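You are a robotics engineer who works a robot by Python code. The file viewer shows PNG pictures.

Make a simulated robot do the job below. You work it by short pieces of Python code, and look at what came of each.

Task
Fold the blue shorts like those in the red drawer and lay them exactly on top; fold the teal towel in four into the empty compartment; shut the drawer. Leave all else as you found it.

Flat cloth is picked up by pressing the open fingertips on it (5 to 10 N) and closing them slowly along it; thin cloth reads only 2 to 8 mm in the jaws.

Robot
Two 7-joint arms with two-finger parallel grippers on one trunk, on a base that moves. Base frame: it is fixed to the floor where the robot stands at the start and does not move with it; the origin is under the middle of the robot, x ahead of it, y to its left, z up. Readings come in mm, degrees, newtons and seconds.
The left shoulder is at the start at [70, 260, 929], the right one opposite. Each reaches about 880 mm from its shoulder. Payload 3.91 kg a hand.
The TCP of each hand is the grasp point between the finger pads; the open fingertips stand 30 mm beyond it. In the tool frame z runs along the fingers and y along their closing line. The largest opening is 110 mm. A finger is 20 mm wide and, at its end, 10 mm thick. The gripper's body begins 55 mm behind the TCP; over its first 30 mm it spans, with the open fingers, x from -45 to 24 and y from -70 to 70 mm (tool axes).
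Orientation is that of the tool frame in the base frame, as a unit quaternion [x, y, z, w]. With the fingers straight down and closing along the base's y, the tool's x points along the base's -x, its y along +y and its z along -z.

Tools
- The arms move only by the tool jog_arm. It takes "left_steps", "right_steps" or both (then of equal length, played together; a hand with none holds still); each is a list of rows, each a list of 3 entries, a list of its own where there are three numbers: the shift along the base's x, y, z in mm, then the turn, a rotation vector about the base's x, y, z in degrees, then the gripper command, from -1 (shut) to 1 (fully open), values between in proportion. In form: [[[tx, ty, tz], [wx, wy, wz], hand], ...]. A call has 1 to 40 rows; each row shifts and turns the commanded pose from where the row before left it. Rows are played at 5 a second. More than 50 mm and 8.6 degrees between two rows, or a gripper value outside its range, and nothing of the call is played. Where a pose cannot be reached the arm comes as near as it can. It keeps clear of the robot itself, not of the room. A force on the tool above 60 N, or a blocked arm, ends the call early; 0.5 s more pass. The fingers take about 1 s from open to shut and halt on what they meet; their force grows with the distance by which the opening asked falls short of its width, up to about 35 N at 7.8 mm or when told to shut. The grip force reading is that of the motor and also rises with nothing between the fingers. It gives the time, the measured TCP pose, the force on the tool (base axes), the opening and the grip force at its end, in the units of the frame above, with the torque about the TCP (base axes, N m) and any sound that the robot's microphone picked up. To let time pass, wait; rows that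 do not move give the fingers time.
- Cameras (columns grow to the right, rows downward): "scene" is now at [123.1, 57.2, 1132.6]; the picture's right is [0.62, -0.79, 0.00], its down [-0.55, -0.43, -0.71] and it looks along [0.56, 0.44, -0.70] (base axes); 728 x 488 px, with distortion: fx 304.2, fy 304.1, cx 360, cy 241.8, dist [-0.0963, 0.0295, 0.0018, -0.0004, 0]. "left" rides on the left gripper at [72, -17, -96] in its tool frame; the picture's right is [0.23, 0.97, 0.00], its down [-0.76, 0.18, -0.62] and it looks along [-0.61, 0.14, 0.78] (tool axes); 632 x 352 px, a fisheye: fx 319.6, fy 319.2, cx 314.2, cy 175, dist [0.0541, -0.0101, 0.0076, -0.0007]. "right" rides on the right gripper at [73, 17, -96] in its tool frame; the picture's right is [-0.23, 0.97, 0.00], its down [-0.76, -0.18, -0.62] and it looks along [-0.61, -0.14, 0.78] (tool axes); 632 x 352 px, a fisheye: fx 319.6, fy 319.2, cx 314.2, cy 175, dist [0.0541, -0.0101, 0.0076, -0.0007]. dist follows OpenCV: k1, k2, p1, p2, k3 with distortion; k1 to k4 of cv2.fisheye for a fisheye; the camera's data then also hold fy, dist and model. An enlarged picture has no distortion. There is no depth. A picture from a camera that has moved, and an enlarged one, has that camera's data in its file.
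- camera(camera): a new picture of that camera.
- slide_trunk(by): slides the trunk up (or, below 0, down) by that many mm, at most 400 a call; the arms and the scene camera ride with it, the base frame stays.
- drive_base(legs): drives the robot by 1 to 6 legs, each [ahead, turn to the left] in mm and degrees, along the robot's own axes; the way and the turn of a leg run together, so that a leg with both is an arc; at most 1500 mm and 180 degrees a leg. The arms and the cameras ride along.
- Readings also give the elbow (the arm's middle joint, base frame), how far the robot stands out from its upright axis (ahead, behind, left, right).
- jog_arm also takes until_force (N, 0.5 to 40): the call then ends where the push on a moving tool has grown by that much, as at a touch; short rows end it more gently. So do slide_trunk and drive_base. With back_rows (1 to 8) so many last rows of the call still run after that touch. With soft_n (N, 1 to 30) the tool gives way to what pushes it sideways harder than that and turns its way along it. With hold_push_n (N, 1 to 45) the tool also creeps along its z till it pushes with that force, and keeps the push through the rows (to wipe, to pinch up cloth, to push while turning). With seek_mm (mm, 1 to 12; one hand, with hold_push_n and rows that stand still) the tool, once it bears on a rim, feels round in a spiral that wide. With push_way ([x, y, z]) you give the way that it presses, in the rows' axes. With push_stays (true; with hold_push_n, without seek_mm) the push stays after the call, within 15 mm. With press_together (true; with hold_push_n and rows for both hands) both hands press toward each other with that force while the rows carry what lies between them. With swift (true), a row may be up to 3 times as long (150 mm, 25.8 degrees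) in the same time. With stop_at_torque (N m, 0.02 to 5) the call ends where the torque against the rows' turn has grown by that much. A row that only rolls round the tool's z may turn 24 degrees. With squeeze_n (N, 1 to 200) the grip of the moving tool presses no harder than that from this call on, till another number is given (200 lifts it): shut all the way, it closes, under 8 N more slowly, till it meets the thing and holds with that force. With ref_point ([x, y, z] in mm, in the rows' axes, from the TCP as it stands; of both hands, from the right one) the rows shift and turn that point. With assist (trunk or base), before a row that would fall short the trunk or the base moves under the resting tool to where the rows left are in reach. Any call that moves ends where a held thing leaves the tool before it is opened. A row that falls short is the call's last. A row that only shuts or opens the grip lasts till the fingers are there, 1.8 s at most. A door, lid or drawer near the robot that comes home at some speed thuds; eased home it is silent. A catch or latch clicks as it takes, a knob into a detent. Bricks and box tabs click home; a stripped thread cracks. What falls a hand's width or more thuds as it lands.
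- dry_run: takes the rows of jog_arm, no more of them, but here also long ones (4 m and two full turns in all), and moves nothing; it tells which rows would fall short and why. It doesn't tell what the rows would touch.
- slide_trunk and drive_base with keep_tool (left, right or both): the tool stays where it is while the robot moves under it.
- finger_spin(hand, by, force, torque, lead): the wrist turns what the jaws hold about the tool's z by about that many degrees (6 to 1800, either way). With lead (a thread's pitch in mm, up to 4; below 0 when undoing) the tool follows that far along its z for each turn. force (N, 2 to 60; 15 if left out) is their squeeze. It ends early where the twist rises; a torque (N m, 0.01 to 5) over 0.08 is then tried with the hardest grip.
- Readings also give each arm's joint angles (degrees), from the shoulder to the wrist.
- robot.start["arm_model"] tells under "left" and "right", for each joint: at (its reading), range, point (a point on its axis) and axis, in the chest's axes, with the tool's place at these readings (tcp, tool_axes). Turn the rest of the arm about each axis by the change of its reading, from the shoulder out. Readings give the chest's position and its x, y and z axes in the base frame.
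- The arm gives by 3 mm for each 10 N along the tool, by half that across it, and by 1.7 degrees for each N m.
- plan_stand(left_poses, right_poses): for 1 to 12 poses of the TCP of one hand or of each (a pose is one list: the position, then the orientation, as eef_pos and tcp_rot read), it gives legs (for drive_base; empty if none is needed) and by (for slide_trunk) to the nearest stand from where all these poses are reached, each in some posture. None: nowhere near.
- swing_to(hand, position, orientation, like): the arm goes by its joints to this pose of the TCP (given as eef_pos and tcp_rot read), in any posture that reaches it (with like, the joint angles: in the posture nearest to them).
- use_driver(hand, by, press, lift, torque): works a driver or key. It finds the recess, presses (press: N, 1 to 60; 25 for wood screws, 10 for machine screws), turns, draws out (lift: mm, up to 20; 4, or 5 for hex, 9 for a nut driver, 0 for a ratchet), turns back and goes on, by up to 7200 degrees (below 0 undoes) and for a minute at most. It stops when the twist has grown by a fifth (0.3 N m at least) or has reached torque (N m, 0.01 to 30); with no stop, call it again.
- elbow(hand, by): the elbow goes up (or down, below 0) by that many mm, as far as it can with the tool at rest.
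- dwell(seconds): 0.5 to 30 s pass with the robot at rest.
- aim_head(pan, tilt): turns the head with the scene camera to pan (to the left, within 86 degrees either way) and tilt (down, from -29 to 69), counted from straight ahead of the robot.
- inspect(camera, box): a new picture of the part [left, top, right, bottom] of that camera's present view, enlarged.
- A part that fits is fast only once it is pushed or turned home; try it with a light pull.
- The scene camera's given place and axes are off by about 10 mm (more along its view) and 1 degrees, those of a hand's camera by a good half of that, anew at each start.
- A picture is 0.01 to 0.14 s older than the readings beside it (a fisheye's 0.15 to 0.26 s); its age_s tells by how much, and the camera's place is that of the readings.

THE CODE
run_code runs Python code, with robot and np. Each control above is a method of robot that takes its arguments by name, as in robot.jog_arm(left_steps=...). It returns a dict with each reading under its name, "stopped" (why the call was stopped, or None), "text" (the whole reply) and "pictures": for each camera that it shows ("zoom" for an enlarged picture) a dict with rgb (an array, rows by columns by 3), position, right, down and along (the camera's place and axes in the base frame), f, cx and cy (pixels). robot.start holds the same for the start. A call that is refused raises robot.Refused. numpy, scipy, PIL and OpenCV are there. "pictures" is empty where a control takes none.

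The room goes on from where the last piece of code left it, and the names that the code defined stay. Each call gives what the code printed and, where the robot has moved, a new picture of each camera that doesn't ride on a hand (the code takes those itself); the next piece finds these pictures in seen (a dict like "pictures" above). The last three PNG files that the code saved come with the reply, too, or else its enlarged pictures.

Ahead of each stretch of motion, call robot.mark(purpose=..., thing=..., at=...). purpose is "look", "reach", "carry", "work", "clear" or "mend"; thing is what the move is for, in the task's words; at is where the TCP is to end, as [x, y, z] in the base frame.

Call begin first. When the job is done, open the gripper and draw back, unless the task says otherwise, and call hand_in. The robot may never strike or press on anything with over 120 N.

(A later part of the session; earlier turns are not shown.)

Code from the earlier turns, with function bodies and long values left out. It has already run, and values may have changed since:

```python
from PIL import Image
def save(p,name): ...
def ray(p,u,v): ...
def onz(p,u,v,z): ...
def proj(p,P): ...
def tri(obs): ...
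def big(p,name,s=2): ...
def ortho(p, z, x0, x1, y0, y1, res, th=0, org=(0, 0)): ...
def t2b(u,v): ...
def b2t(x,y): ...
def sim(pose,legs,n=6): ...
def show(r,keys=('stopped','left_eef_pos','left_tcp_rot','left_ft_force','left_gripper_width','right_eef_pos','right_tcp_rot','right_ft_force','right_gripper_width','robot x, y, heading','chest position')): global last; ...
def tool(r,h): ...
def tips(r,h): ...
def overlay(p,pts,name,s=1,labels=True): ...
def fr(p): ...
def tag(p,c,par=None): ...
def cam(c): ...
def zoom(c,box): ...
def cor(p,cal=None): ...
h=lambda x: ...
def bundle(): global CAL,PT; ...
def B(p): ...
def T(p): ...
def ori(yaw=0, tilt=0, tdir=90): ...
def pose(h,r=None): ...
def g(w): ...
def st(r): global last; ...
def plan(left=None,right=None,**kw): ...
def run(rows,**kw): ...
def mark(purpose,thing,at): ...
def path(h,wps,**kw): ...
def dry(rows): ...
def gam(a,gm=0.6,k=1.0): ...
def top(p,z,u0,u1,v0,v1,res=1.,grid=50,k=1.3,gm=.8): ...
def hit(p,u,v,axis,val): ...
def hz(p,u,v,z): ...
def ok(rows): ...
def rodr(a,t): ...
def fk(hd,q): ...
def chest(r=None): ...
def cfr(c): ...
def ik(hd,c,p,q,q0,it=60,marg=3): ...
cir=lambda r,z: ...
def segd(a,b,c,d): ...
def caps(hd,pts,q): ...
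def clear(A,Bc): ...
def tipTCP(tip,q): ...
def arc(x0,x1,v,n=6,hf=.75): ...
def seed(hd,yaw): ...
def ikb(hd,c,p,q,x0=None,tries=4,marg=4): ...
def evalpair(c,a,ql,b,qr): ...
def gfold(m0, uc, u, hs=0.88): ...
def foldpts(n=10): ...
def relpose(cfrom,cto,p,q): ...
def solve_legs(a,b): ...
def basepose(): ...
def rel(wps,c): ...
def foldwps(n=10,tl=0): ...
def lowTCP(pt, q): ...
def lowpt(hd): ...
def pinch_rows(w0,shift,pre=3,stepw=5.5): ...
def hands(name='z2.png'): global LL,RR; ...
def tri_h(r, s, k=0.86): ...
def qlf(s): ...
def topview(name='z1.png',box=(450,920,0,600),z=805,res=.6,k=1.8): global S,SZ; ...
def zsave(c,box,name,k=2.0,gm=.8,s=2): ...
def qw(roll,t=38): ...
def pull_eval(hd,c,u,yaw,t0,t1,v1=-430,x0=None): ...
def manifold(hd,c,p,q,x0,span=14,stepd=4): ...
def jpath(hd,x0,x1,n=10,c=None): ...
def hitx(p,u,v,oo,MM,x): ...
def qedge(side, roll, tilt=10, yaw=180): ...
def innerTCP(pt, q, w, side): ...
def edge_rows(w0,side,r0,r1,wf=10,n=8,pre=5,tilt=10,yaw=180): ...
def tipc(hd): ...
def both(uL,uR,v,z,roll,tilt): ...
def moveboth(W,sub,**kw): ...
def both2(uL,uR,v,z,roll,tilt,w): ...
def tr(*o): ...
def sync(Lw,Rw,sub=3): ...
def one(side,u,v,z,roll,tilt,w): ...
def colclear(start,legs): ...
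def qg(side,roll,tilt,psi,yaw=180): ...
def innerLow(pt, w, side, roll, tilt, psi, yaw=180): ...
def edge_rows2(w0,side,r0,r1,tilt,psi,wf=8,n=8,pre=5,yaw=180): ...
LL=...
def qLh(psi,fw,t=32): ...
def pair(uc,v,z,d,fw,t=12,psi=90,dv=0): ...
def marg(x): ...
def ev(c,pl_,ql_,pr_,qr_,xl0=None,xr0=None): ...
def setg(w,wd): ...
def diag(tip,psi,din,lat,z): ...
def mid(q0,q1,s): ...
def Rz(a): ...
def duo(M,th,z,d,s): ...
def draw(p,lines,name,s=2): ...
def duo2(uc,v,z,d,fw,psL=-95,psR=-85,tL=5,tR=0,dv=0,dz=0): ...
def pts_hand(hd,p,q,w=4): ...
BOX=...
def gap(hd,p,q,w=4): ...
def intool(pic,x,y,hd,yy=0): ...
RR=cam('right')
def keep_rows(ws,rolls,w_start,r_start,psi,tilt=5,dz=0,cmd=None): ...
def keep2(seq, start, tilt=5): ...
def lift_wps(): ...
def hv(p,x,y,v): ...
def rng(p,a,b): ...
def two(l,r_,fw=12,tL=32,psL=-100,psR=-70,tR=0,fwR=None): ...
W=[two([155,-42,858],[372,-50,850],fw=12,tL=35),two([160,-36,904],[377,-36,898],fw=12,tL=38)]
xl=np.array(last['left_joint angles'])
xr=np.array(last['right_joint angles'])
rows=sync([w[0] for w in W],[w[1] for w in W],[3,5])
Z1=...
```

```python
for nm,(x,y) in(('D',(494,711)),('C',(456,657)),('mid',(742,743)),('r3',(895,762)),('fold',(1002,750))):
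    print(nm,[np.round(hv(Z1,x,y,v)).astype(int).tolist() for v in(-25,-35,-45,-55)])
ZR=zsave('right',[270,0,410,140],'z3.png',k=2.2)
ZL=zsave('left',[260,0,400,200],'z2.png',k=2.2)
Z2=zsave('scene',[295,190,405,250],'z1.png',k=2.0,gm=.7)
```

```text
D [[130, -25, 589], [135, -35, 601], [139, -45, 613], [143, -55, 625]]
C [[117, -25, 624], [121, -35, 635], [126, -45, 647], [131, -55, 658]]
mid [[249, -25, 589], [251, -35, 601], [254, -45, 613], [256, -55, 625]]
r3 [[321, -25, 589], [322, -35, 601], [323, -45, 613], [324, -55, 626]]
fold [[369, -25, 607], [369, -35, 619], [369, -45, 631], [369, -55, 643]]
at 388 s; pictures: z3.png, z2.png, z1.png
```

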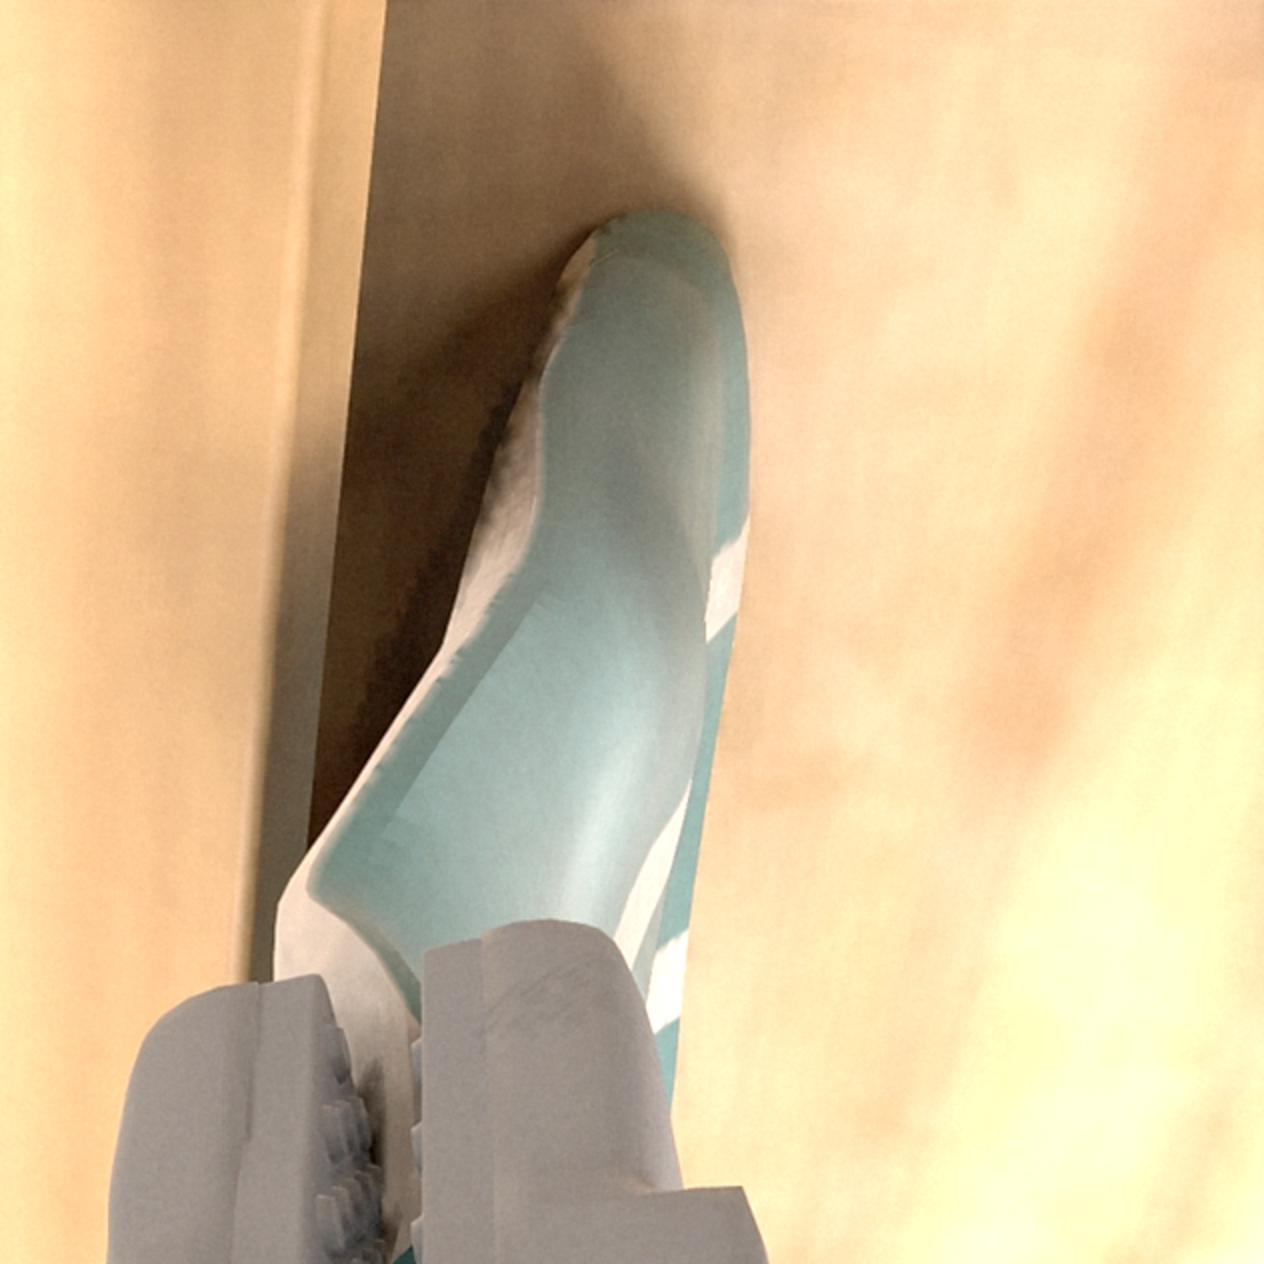

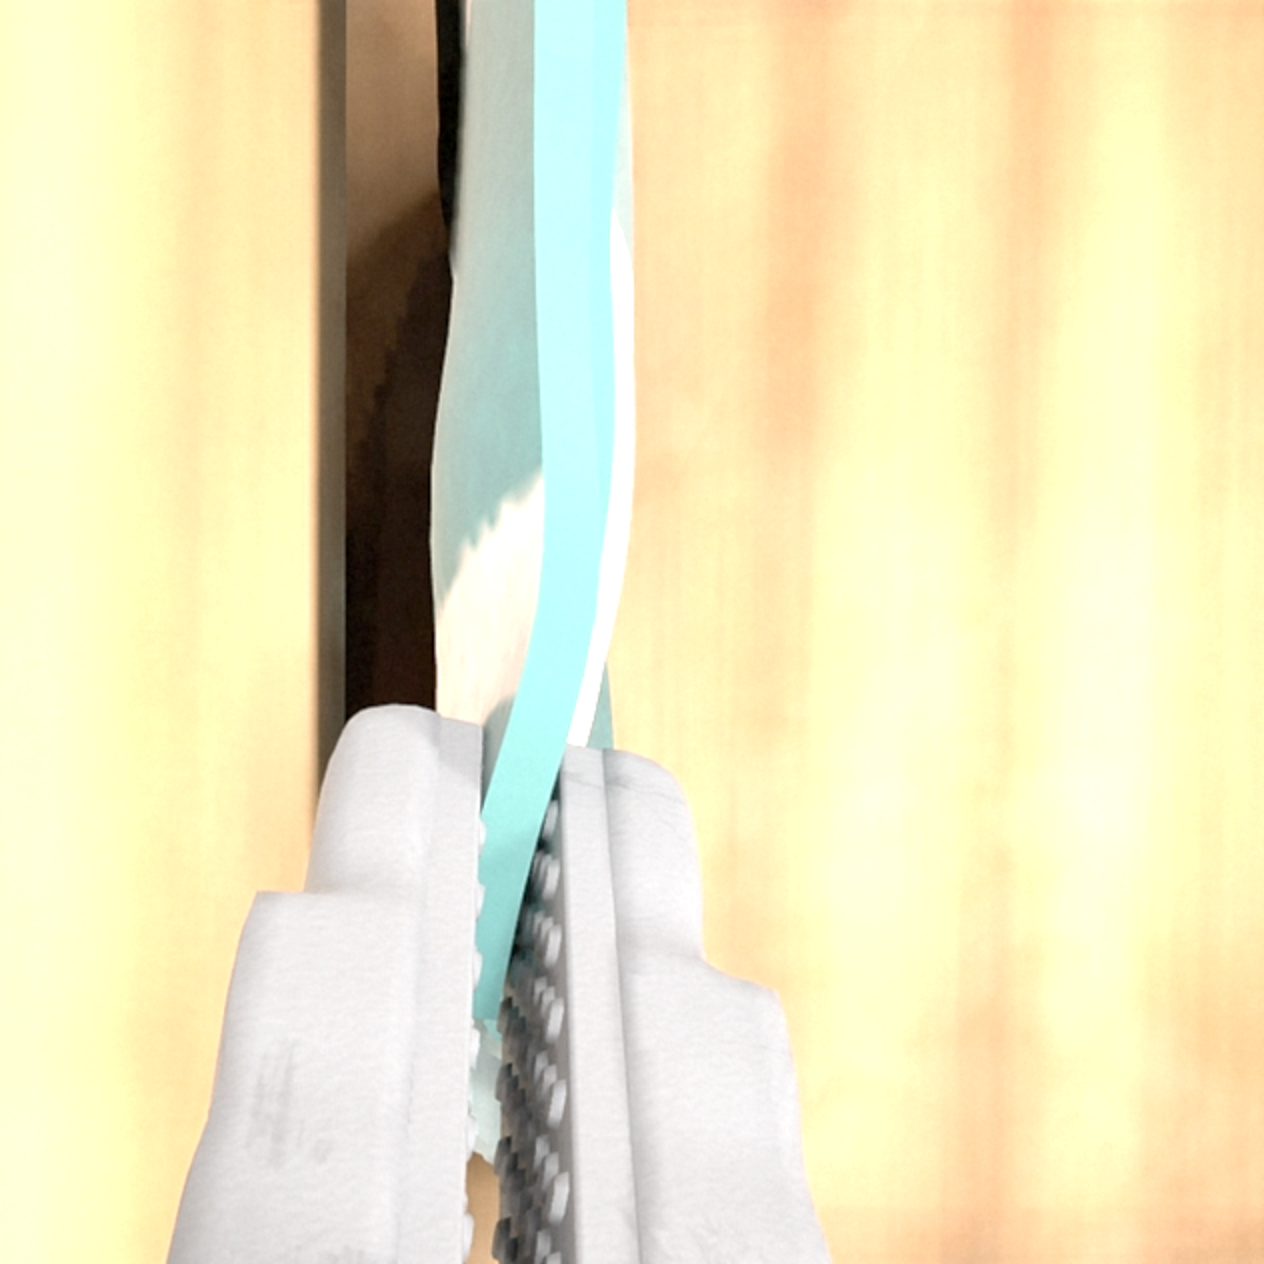

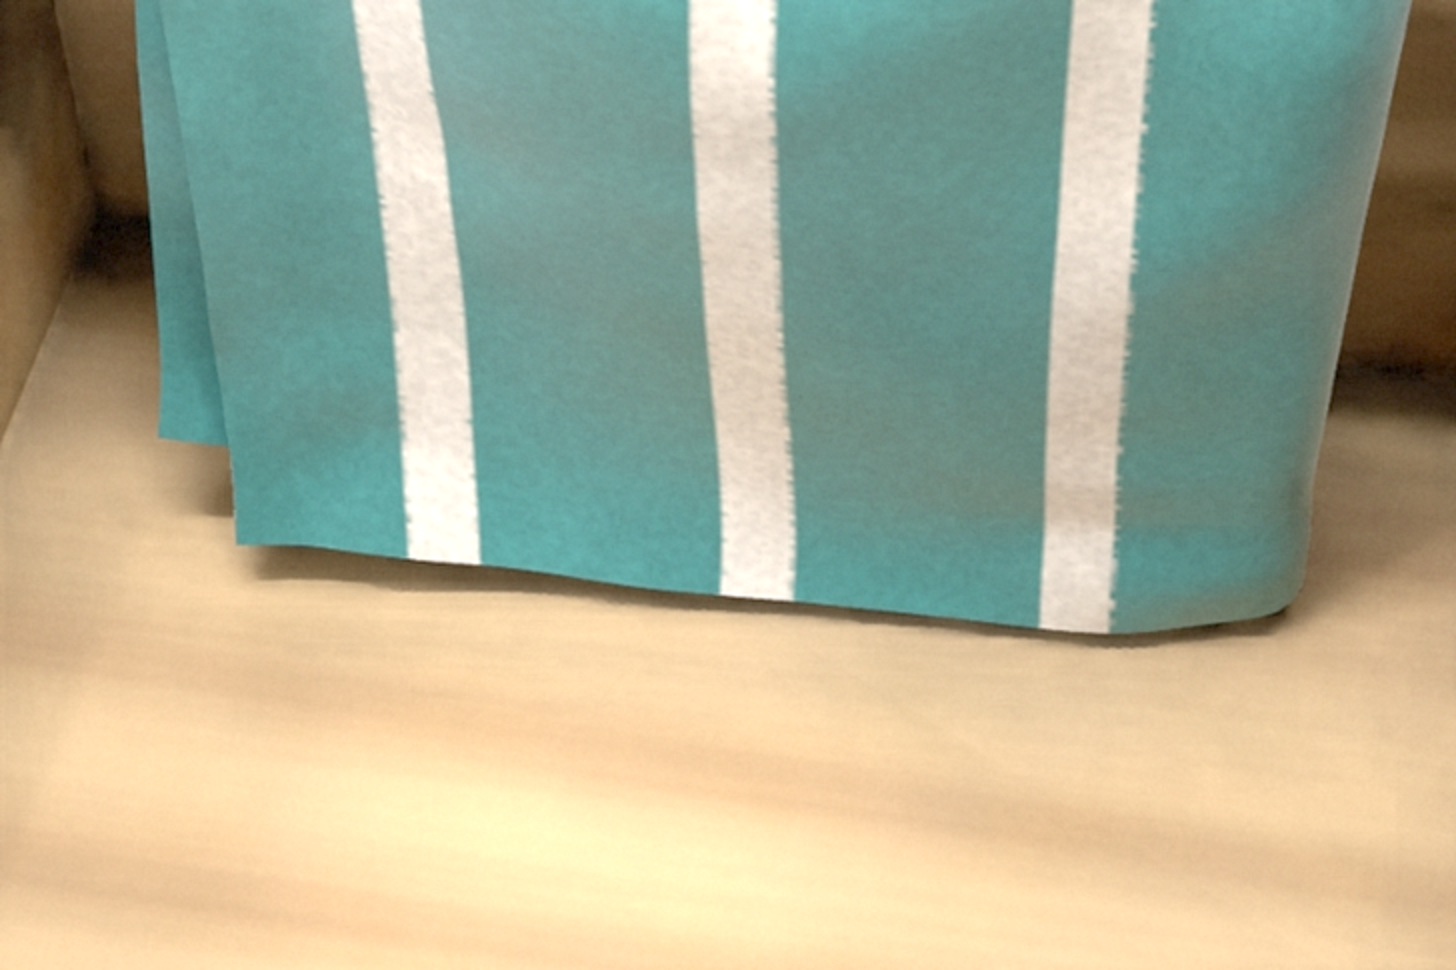

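```python
print(tr((ZR,748,518),(Z2,1110,633)),tr((ZR,735,618),(Z2,1040,628)))
print(tr((ZR,688,930),(Z2,795,600)),tr((ZR,683,1015),(Z2,722,595)))
print(tr((ZR,660,210),(Z2,1296,598)))
for z in(608,613,618): print(hz(ZL,h(612),h(745),z))
```

```text
(array([330.3, -31.9, 603.9]), array([0.6, 0.6])) (array([315. , -32.9, 603.9]), array([0.5, 0.5]))
(array([261.6, -35.2, 605.1]), array([0.9, 0.9])) (array([245.9, -37.2, 605.9]), array([1.1, 1.1]))
(array([369.2,  -9.8, 597.5]), array([0.9, 0.9]))
[223.1 -38.4 608. ]
[222.2 -38.5 613. ]
[221.3 -38.6 618. ]
at 388 s; pictures: none, as the robot has not moved
```

```python
W=[two([162,-75,898],[379,-75,893],fw=10,tL=38),two([163,-115,891],[380,-115,886],fw=8,tL=38),two([164,-152,879],[381,-152,875],fw=6,tL=38)]
xl=np.array(last['left_joint angles']);xr=np.array(last['right_joint angles'])
for a,b in W: print(ev(chest(),a[0],a[1],b[0],b[1],xl,xr),gap('left',a[0],a[1]),gap('right',b[0],b[1]))
rows=sync([w[0] for w in W],[w[1] for w in W],[2,2,2])
if ok(rows):
    mark('work','teal towel',W[-1][0][0]);r=run(rows)
    print(tipc('left'),tipc('right'))
    hands();Z1=zsave('scene',[265,150,425,275],'z1.png',k=2.2,gm=.7)
```

```text
d 217.1 d 217.1 d 217.0 (0, 0, 156, [108, 36, -118, 72, -46, 46, -140], [109, -15, -117, 45, -75, 26, 40]) ('top', 110) ('top', 112)
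(0, 0, 156, [108, 41, -115, 82, -48, 41, -137], [108, -9, -106, 59, -80, 17, 46]) ('top', 131) ('top', 132)
(0, 0, 156, [108, 46, -114, 91, -48, 37, -134], [107, -5, -103, 70, -80, 15, 55]) ('leftwall', 138) ('top', 156)
6 rows: every row is in reach
t 389.7 stopped None base [ 383.6 -730.1] 88.8 chest z 1081.1
  left [ 145.4 -151.2  903.1] z [0.61, -0.02, -0.79] y [-0.17, -0.98, -0.11] F [ 1.1 -0.  -1.6] w 4.2 gf 34.9 J [110, 46, -117, 92, -44, 38, -132]
  right [ 380.4 -155.3  905.1] z [0.0, 0.11, -0.99] y [0.34, -0.93, -0.1] F [-0.5  0.  -0.1] w 3.8 gf 35.0 J [111, -6, -110, 73, -73, 20, 58]
   ["left joints allow a turn about the tool's z of: [50.0, -320.0]", "right joints allow a turn about the tool's z of: [120.0, -250.0]", 'stops so far: 1, the hardest at 76 N']
[ 163.7 -151.8  879.3] [ 380.5 -152.   875.3]
at 391 s; pictures: scene, z2.png, z1.png
```

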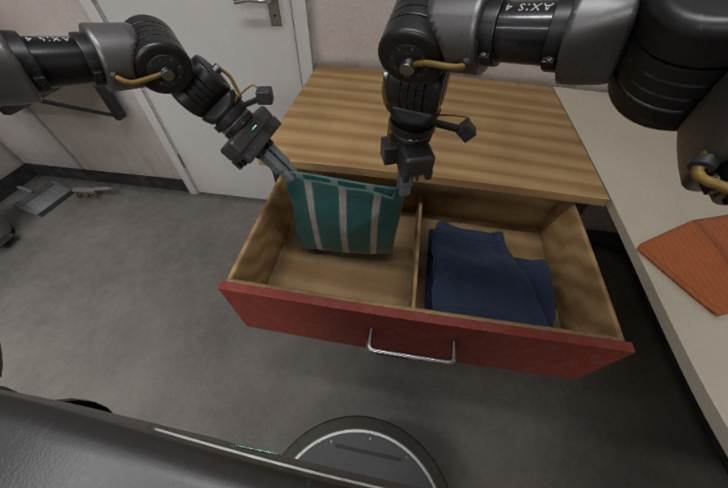

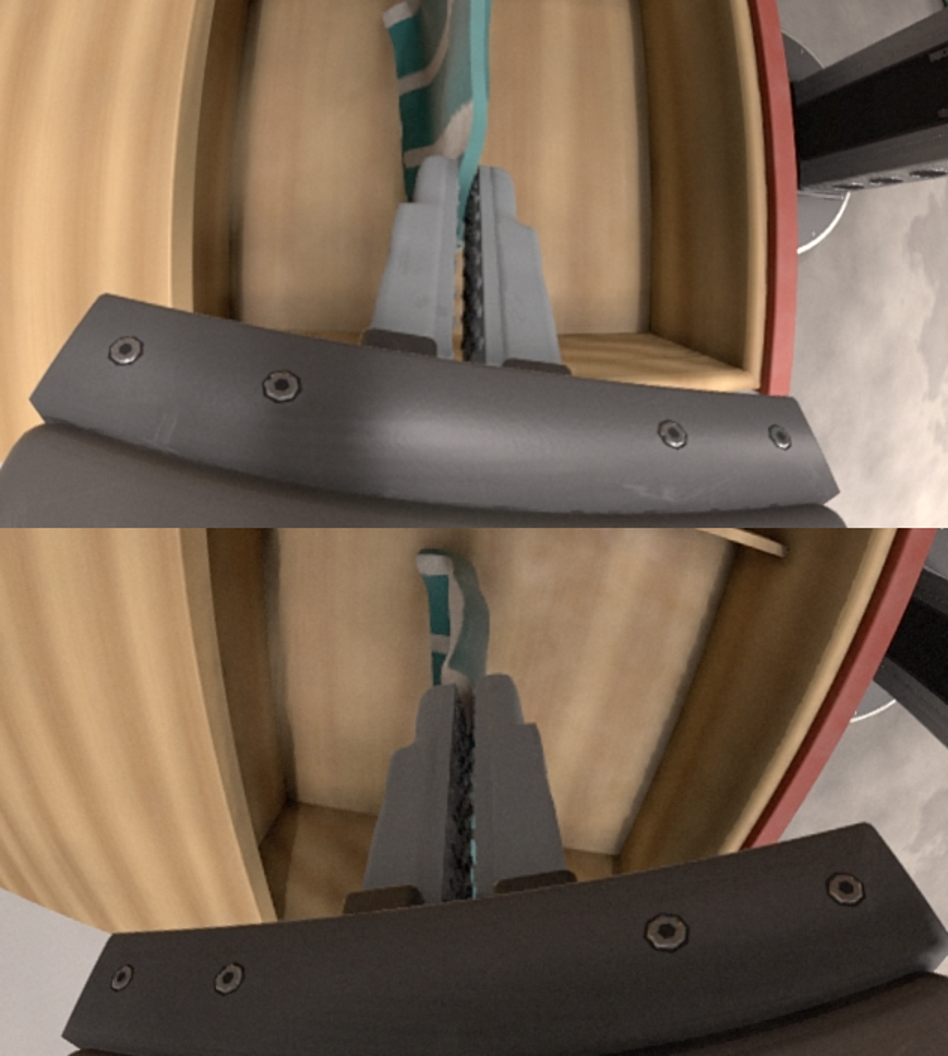

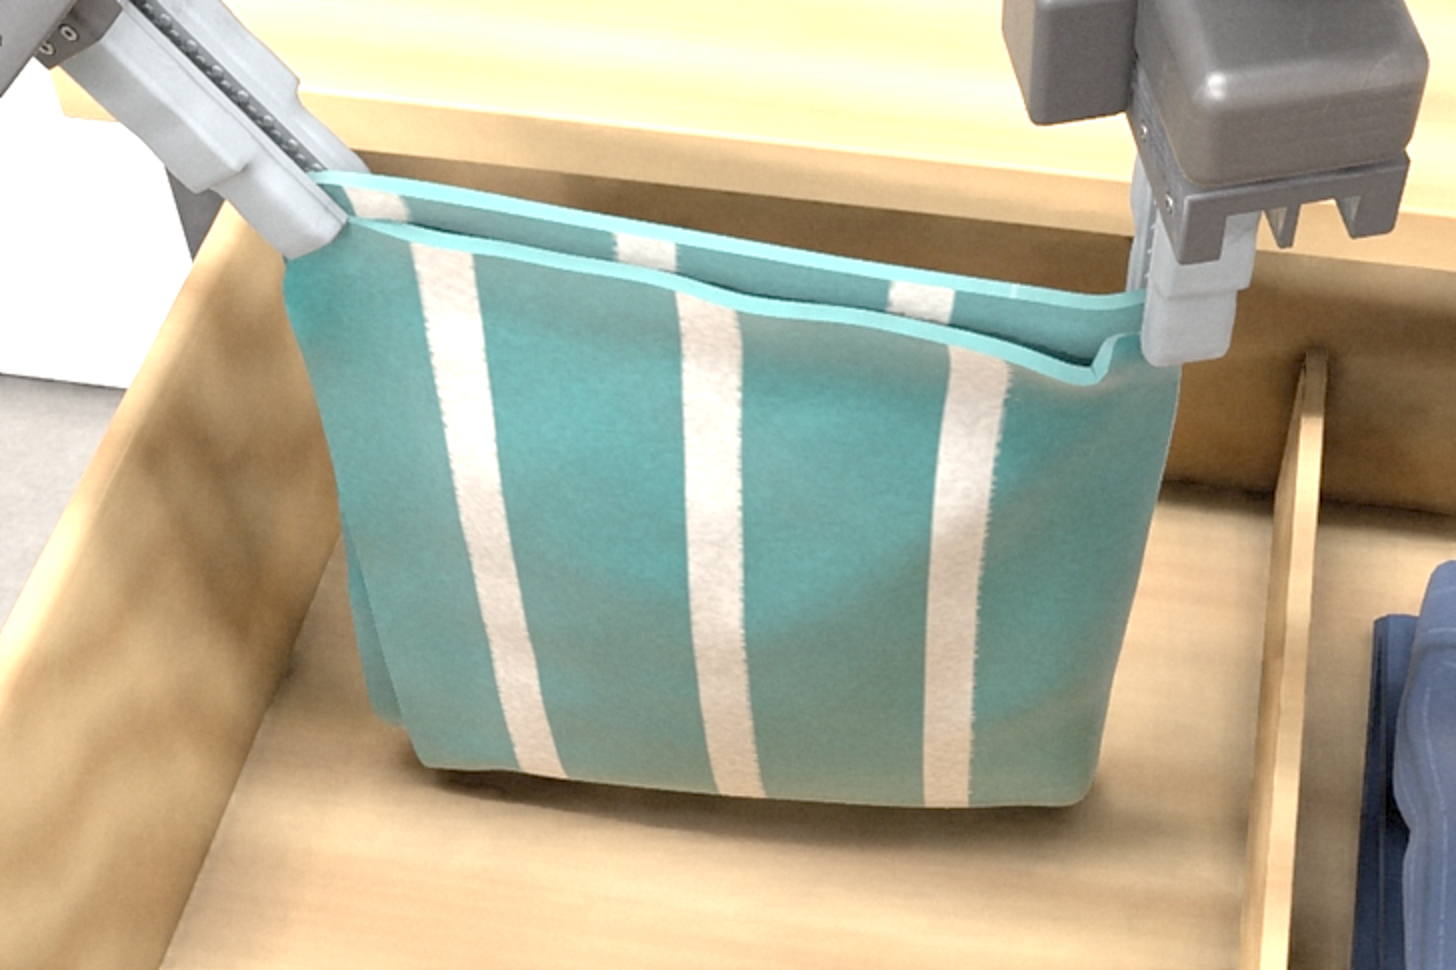

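```python
W=[two([165,-200,850],[382,-200,847],fw=4,tL=36),two([166,-238,812],[383,-238,810],fw=2,tL=28),two([166,-258,772],[383,-258,771],fw=0,tL=18)]
xl=np.array(last['left_joint angles']);xr=np.array(last['right_joint angles'])
for a,b in W: print(ev(chest(),a[0],a[1],b[0],b[1],xl,xr),gap('left',a[0],a[1]),gap('right',b[0],b[1]))
rows=sync([w[0] for w in W],[w[1] for w in W],[2,3,3])
if ok(rows):
    mark('work','teal towel',W[-1][0][0]);r=run(rows)
    print(tipc('left'),tipc('right'))
    hands();Z1=zsave('scene',[255,180,425,310],'z1.png',k=2.2,gm=.7)
    Image.fromarray(np.hstack([top(LL,607,80,300,-260,-40,.35,k=2),top(RR,607,220,440,-260,-40,.35,k=2)])).save('z0.png')
```

```text
d 217.0 d 217.0 d 217.0 (0, 0, 150, [108, 49, -117, 102, -44, 31, -128], [108, -3, -107, 85, -73, 16, 67]) ('leftwall', 116) ('red', 142)
(0, 0, 130, [108, 48, -119, 111, -47, 20, -123], [104, -2, -106, 93, -73, 12, 73]) ('leftwall', 93) ('front', 92)
(0, 0, 105, [106, 43, -122, 115, -50, 11, -118], [100, -2, -108, 94, -71, 9, 75]) ('front', 60) ('front', 58)
8 rows: every row is in reach
t 392.9 stopped None base [ 383.6 -730.1] 88.8 chest z 1081.7
  left [ 157.3 -256.4  800.4] z [0.3, -0.06, -0.95] y [-0.18, -0.98, 0.01] F [ 1.   0.1 -0.6] w 4.2 gf 34.9 J [106, 42, -122, 114, -51, 11, -118]
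  right [ 383.4 -258.6  800.9] z [-0.0, 0.0, -1.0] y [0.35, -0.94, -0.0] F [-1.  -0.1  0.2] w 3.8 gf 34.4 J [102, -3, -112, 95, -66, 10, 76]
   ["left joints allow a turn about the tool's z of: [50.0, -290.0]", "right joints allow a turn about the tool's z of: [100.0, -260.0]", 'stops so far: 1, the hardest at 76 N']
[ 166.2 -258.2  771.8] [ 383.3 -258.6  770.9]
at 394 s; pictures: scene, z2.png, z1.png, z0.png
```

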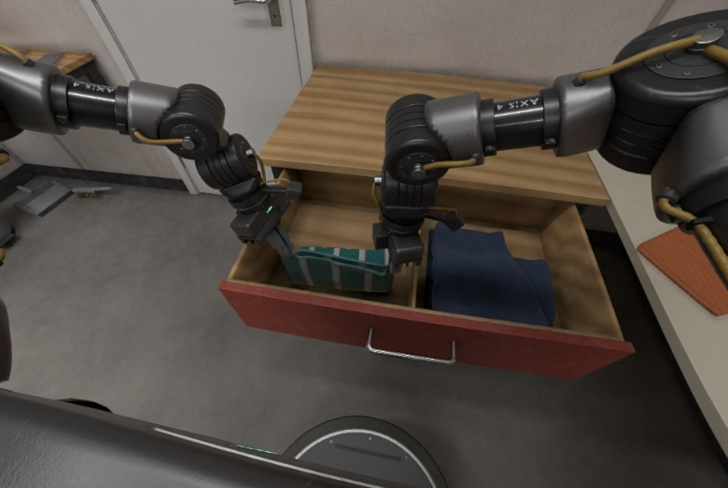

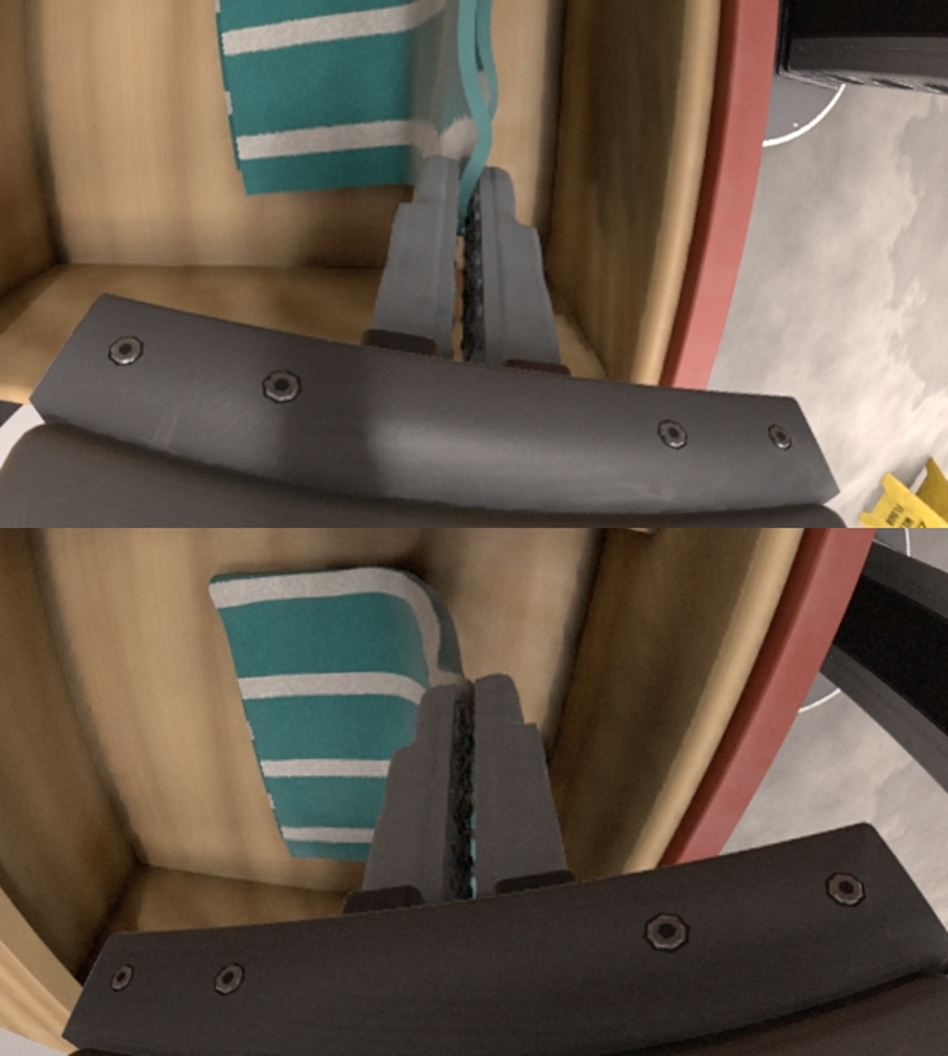

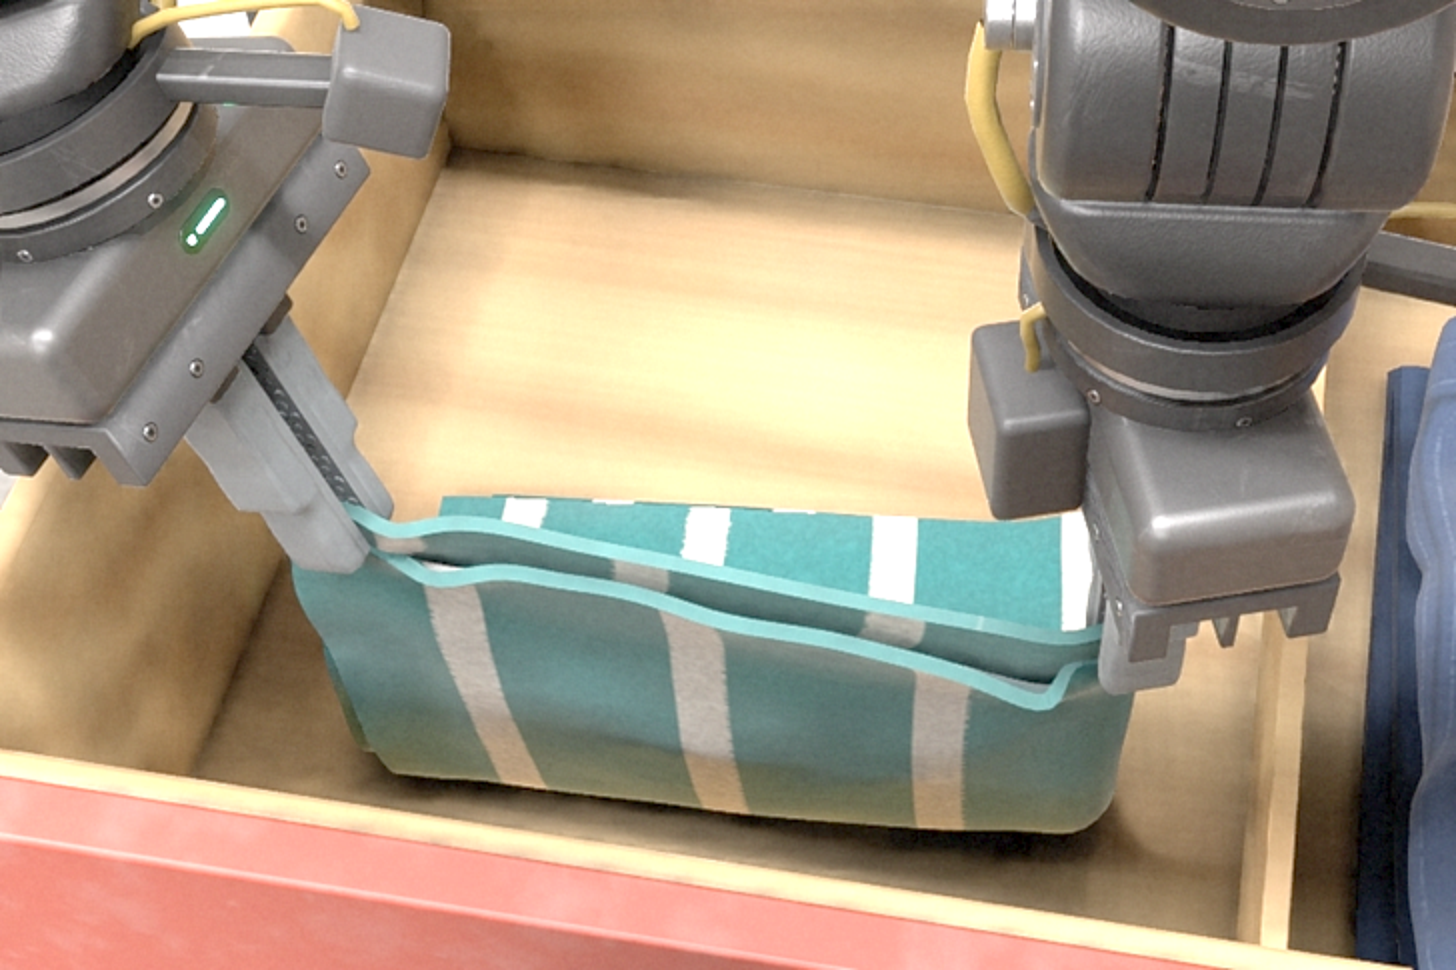

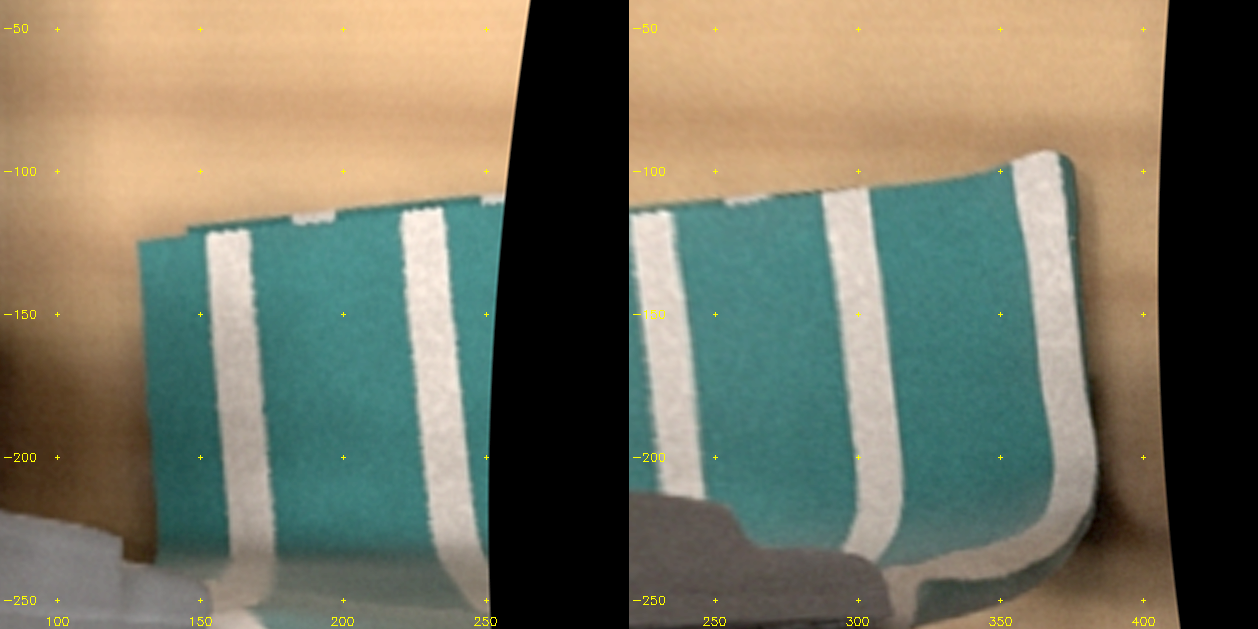

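```python
W=[two([163,-245,745],[379,-230,746],fw=-2,tL=14,psL=-98,psR=-68),
   two([159,-202,717],[374,-180,719],fw=-5,tL=11,psL=-96,psR=-66),
   two([156,-165,680],[369,-140,684],fw=-8,tL=9,psL=-95,psR=-65),
   two([154,-146,645],[366,-119,650],fw=-10,tL=8,psL=-95,psR=-65)]
xl=np.array(last['left_joint angles']);xr=np.array(last['right_joint angles'])
for a,b in W+[two([154,-142,622],[366,-114,626],fw=-10,tL=8,psL=-95,psR=-65)]: print(ev(chest(),a[0],a[1],b[0],b[1],xl,xr),gap('left',a[0],a[1]),gap('right',b[0],b[1]))
rows=sync([w[0] for w in W],[w[1] for w in W],[2,2,3,3])
good=ok(rows)
```

```text
d 216.5 d 216.1 d 214.5 d 213.8 d 213.9 (0, 0, 95, [103, 38, -123, 109, -51, 10, -117], [100, -5, -115, 84, -65, 14, 67]) ('red', 54) ('red', 64)
(0, 0, 87, [100, 32, -125, 95, -52, 16, -121], [96, -11, -122, 63, -64, 24, 52]) ('leftwall', 40) ('divider', 54)
(0, 8, 84, [95, 25, -128, 79, -53, 23, -126], [93, -19, -143, 47, -46, 43, 54]) ('leftwall', 19) ('divider', 44)
(0, 25, 87, [90, 19, -130, 65, -52, 29, -131], [87, -19, -143, 38, -46, 43, 48]) ('leftwall', 19) ('top', 21)
(0, 31, 89, [87, 17, -131, 61, -51, 30, -133], [84, -19, -143, 35, -46, 42, 47]) ('leftwall', 9) ('top', 23)
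10 rows: right hand would fall short: row 8, 9, 10 (row 8: joint 2, 3 at its end (1 is at the shoulder); short by 9.0 mm and 1.0 degrees; another posture of the arm reaches the last pose; with assist the robot looks for a place from which the rows are in reach)
at 394 s; pictures: scene
```

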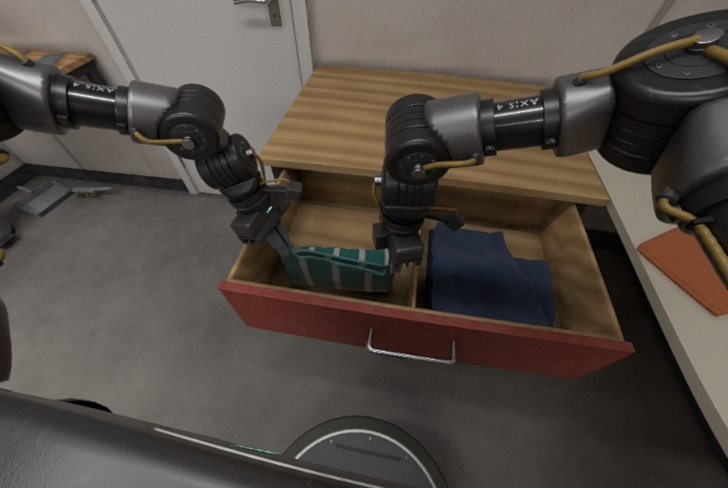

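```python
for fwR,tR in((-10,-10),(-10,-18),(-5,-10),(-5,-18),(0,0),(0,-10),(0,-18),(4,-10)):
    a,b=two([154,-142,622],[366,-114,626],fw=-6,tL=3,psL=-95,psR=-70,fwR=fwR,tR=tR)
    print(fwR,tR,ev(chest(),a[0],a[1],b[0],b[1],xl,xr),gap('left',a[0],a[1]),gap('right',b[0],b[1]),np.round(b[1].as_matrix()[:,2],2).tolist())
print(BOX)
```

```text
d 213.9 -10 -10 (0, 21, 93, [88, 17, -131, 67, -52, 20, -129], [79, -19, -143, 24, -45, 52, 48]) ('leftwall', 23) ('top', 18) [-0.16, -0.23, -0.96]
d 213.9 -10 -18 (0, 36, 91, [88, 17, -131, 67, -52, 20, -129], [93, -1, -143, 69, 3, 39, 91]) ('leftwall', 23) ('top', 9) [-0.29, -0.27, -0.92]
d 213.9 -5 -10 (0, 8, 90, [88, 17, -131, 67, -52, 20, -129], [80, -19, -143, 27, -44, 48, 49]) ('leftwall', 23) ('top', 25) [-0.16, -0.14, -0.98]
d 213.9 -5 -18 (0, 4, 105, [88, 17, -131, 67, -52, 20, -129], [76, -19, -143, 16, -43, 57, 44]) ('leftwall', 23) ('divider', 21) [-0.29, -0.19, -0.94]
d 213.9 0 0 (0, 13, 72, [88, 17, -131, 67, -52, 20, -129], [86, -19, -143, 43, -44, 31, 57]) ('leftwall', 23) ('divider', 33) [0.0, 0.0, -1.0]
d 213.9 0 -10 (0, 0, 87, [88, 17, -131, 67, -52, 20, -129], [80, -19, -135, 27, -51, 38, 41]) ('leftwall', 23) ('divider', 24) [-0.16, -0.06, -0.98]
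d 213.9 0 -18 (0, 0, 103, [88, 17, -131, 67, -52, 20, -129], [79, -14, -130, 29, -47, 41, 40]) ('leftwall', 23) ('divider', 17) [-0.29, -0.11, -0.95]
d 213.9 4 -10 (0, 0, 87, [88, 17, -131, 67, -52, 20, -129], [82, -14, -128, 39, -50, 25, 44]) ('leftwall', 23) ('divider', 20) [-0.16, 0.01, -0.99]
{'leftwall': ((55, -345, 590), (76, 60, 757)), 'front': ((55, -345, 590), (812, -329, 757)), 'red': ((60, -363, 590), (812, -343, 785)), 'divider': ((428, -330, 590), (441, 53, 682)), 'top': ((0, -1, 768), (872, 588, 801)), 'shorts': ((455, -320, 600), (780, -20, 665))}
at 394 s; pictures: none, as the robot has not moved
```

```python
c0=chest();print(c0)
for dz in(0,-40,-80):
  for fwR,tR in((-8,-10),(-4,-8),(0,-8)):
    a,b=two([154,-142,622],[366,-114,626],fw=-6,tL=3,psL=-95,psR=-70,fwR=fwR,tR=tR)
    print(dz,fwR,tR,ev((c0[0],c0[1],c0[2],c0[3]+dz),a[0],a[1],b[0],b[1],xl,xr),gap('right',b[0],b[1]))
W=[two([163,-245,745],[379,-230,746],fw=-2,tL=13,psL=-98,psR=-70,fwR=0,tR=-3),
   two([159,-202,717],[374,-180,719],fw=-4,tL=9,psL=-96,psR=-70,fwR=0,tR=-7),
   two([156,-165,680],[369,-140,684],fw=-6,tL=5,psL=-95,psR=-70,fwR=0,tR=-10),
   two([154,-146,645],[366,-119,650],fw=-6,tL=3,psL=-95,psR=-70,fwR=0,tR=-12),
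   two([154,-140,622],[366,-110,626],fw=-6,tL=3,psL=-95,psR=-70,fwR=0,tR=-12)]
rows=sync([w[0] for w in W],[w[1] for w in W],[2,2,3,3,2])
good=ok(rows)
```

```text
(np.float64(382.0716019769825), np.float64(-729.8405174849793), 88.85, 1081.7)
d 213.9 0 -8 -10 (0, 16, 92, [88, 17, -131, 67, -52, 20, -129], [80, -19, -143, 25, -44, 50, 48]) ('top', 25)
d 213.9 0 -4 -8 (0, 8, 86, [88, 17, -131, 67, -52, 20, -129], [81, -19, -143, 30, -44, 44, 50]) ('top', 26)
d 213.9 0 0 -8 (0, 0, 83, [88, 17, -131, 67, -52, 20, -129], [81, -19, -139, 31, -47, 39, 48]) ('divider', 25)
d 213.9 -40 -8 -10 (0, 9, 91, [93, 19, -130, 72, -54, 21, -127], [85, -19, -143, 29, -46, 53, 49]) ('top', 25)
d 213.9 -40 -4 -8 (0, 2, 84, [93, 19, -130, 72, -54, 21, -127], [87, -19, -143, 34, -45, 47, 52]) ('top', 26)
d 213.9 -40 0 -8 (0, 0, 83, [93, 19, -130, 72, -54, 21, -127], [86, -16, -130, 36, -56, 33, 43]) ('divider', 25)
d 213.9 -80 -8 -10 (0, 3, 90, [98, 20, -129, 76, -57, 22, -126], [89, -19, -143, 31, -48, 56, 50]) ('top', 25)
d 213.9 -80 -4 -8 (0, 0, 84, [98, 20, -129, 76, -57, 22, -126], [89, -19, -135, 32, -58, 46, 42]) ('top', 26)
d 213.9 -80 0 -8 (0, 0, 83, [98, 20, -129, 76, -57, 22, -126], [91, -14, -126, 42, -58, 32, 44]) ('divider', 25)
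d 216.5 d 216.1 d 214.5 d 213.8 d 214.1 12 rows: every row is in reach
at 394 s; pictures: scene
```

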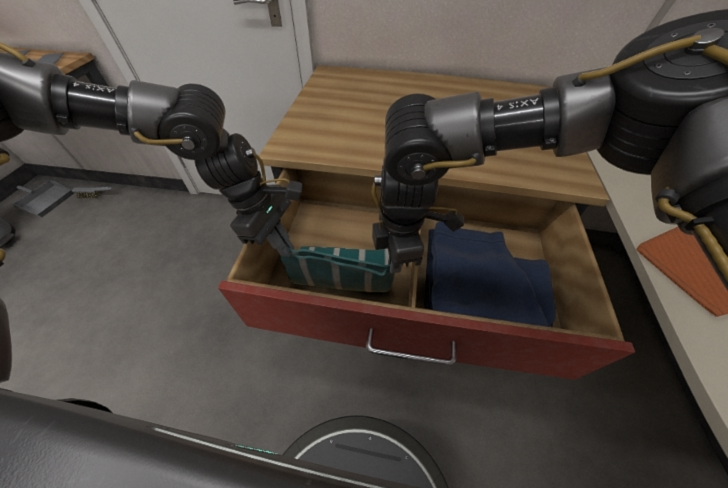

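```python
for a,b in W: print(gap('left',a[0],a[1]),gap('right',b[0],b[1]))
rows=sync([w[0] for w in W[:4]],[w[1] for w in W[:4]],[2,2,3,3])
if ok(rows):
    mark('work','teal towel',W[-1][0][0]);r=run(rows)
    print(tipc('left'),tipc('right'))
    hands();topview('z1.png',box=(60,460,-340,20),z=612,res=.4)
    Image.fromarray(np.hstack([top(LL,607,80,300,-280,-60,.35,k=2),top(RR,607,220,440,-280,-60,.35,k=2)])).save('z0.png')
```

```text
('red', 54) ('red', 62)
('leftwall', 44) ('divider', 53)
('leftwall', 25) ('divider', 45)
('leftwall', 26) ('top', 34)
('leftwall', 23) ('divider', 22)
10 rows: every row is in reach
t 396.0 stopped None base [ 383.6 -730.1] 88.8 chest z 1081.2
  left [ 152.1 -142.8  675. ] z [0.06, -0.11, -0.99] y [-0.08, -0.99, 0.11] F [ 0.6 -0.2 -0.3] w 4.2 gf 35.3 J [90, 20, -127, 71, -56, 19, -129]
  right [ 372.2 -116.1  679.4] z [-0.19, -0.07, -0.98] y [0.34, -0.94, 0.0] F [-0.9 -0.4  0.2] w 3.8 gf 34.5 J [84, -14, -130, 38, -50, 35, 44]
   ["left joints allow a turn about the tool's z of: [50.0, -320.0]", "right joints allow a turn about the tool's z of: [150.0, -230.0]", 'stops so far: 1, the hardest at 76 N']
[ 153.8 -146.1  645.2] [ 366.4 -118.4  650. ]
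at 396 s; pictures: scene, z2.png, z1.png, z0.png
```

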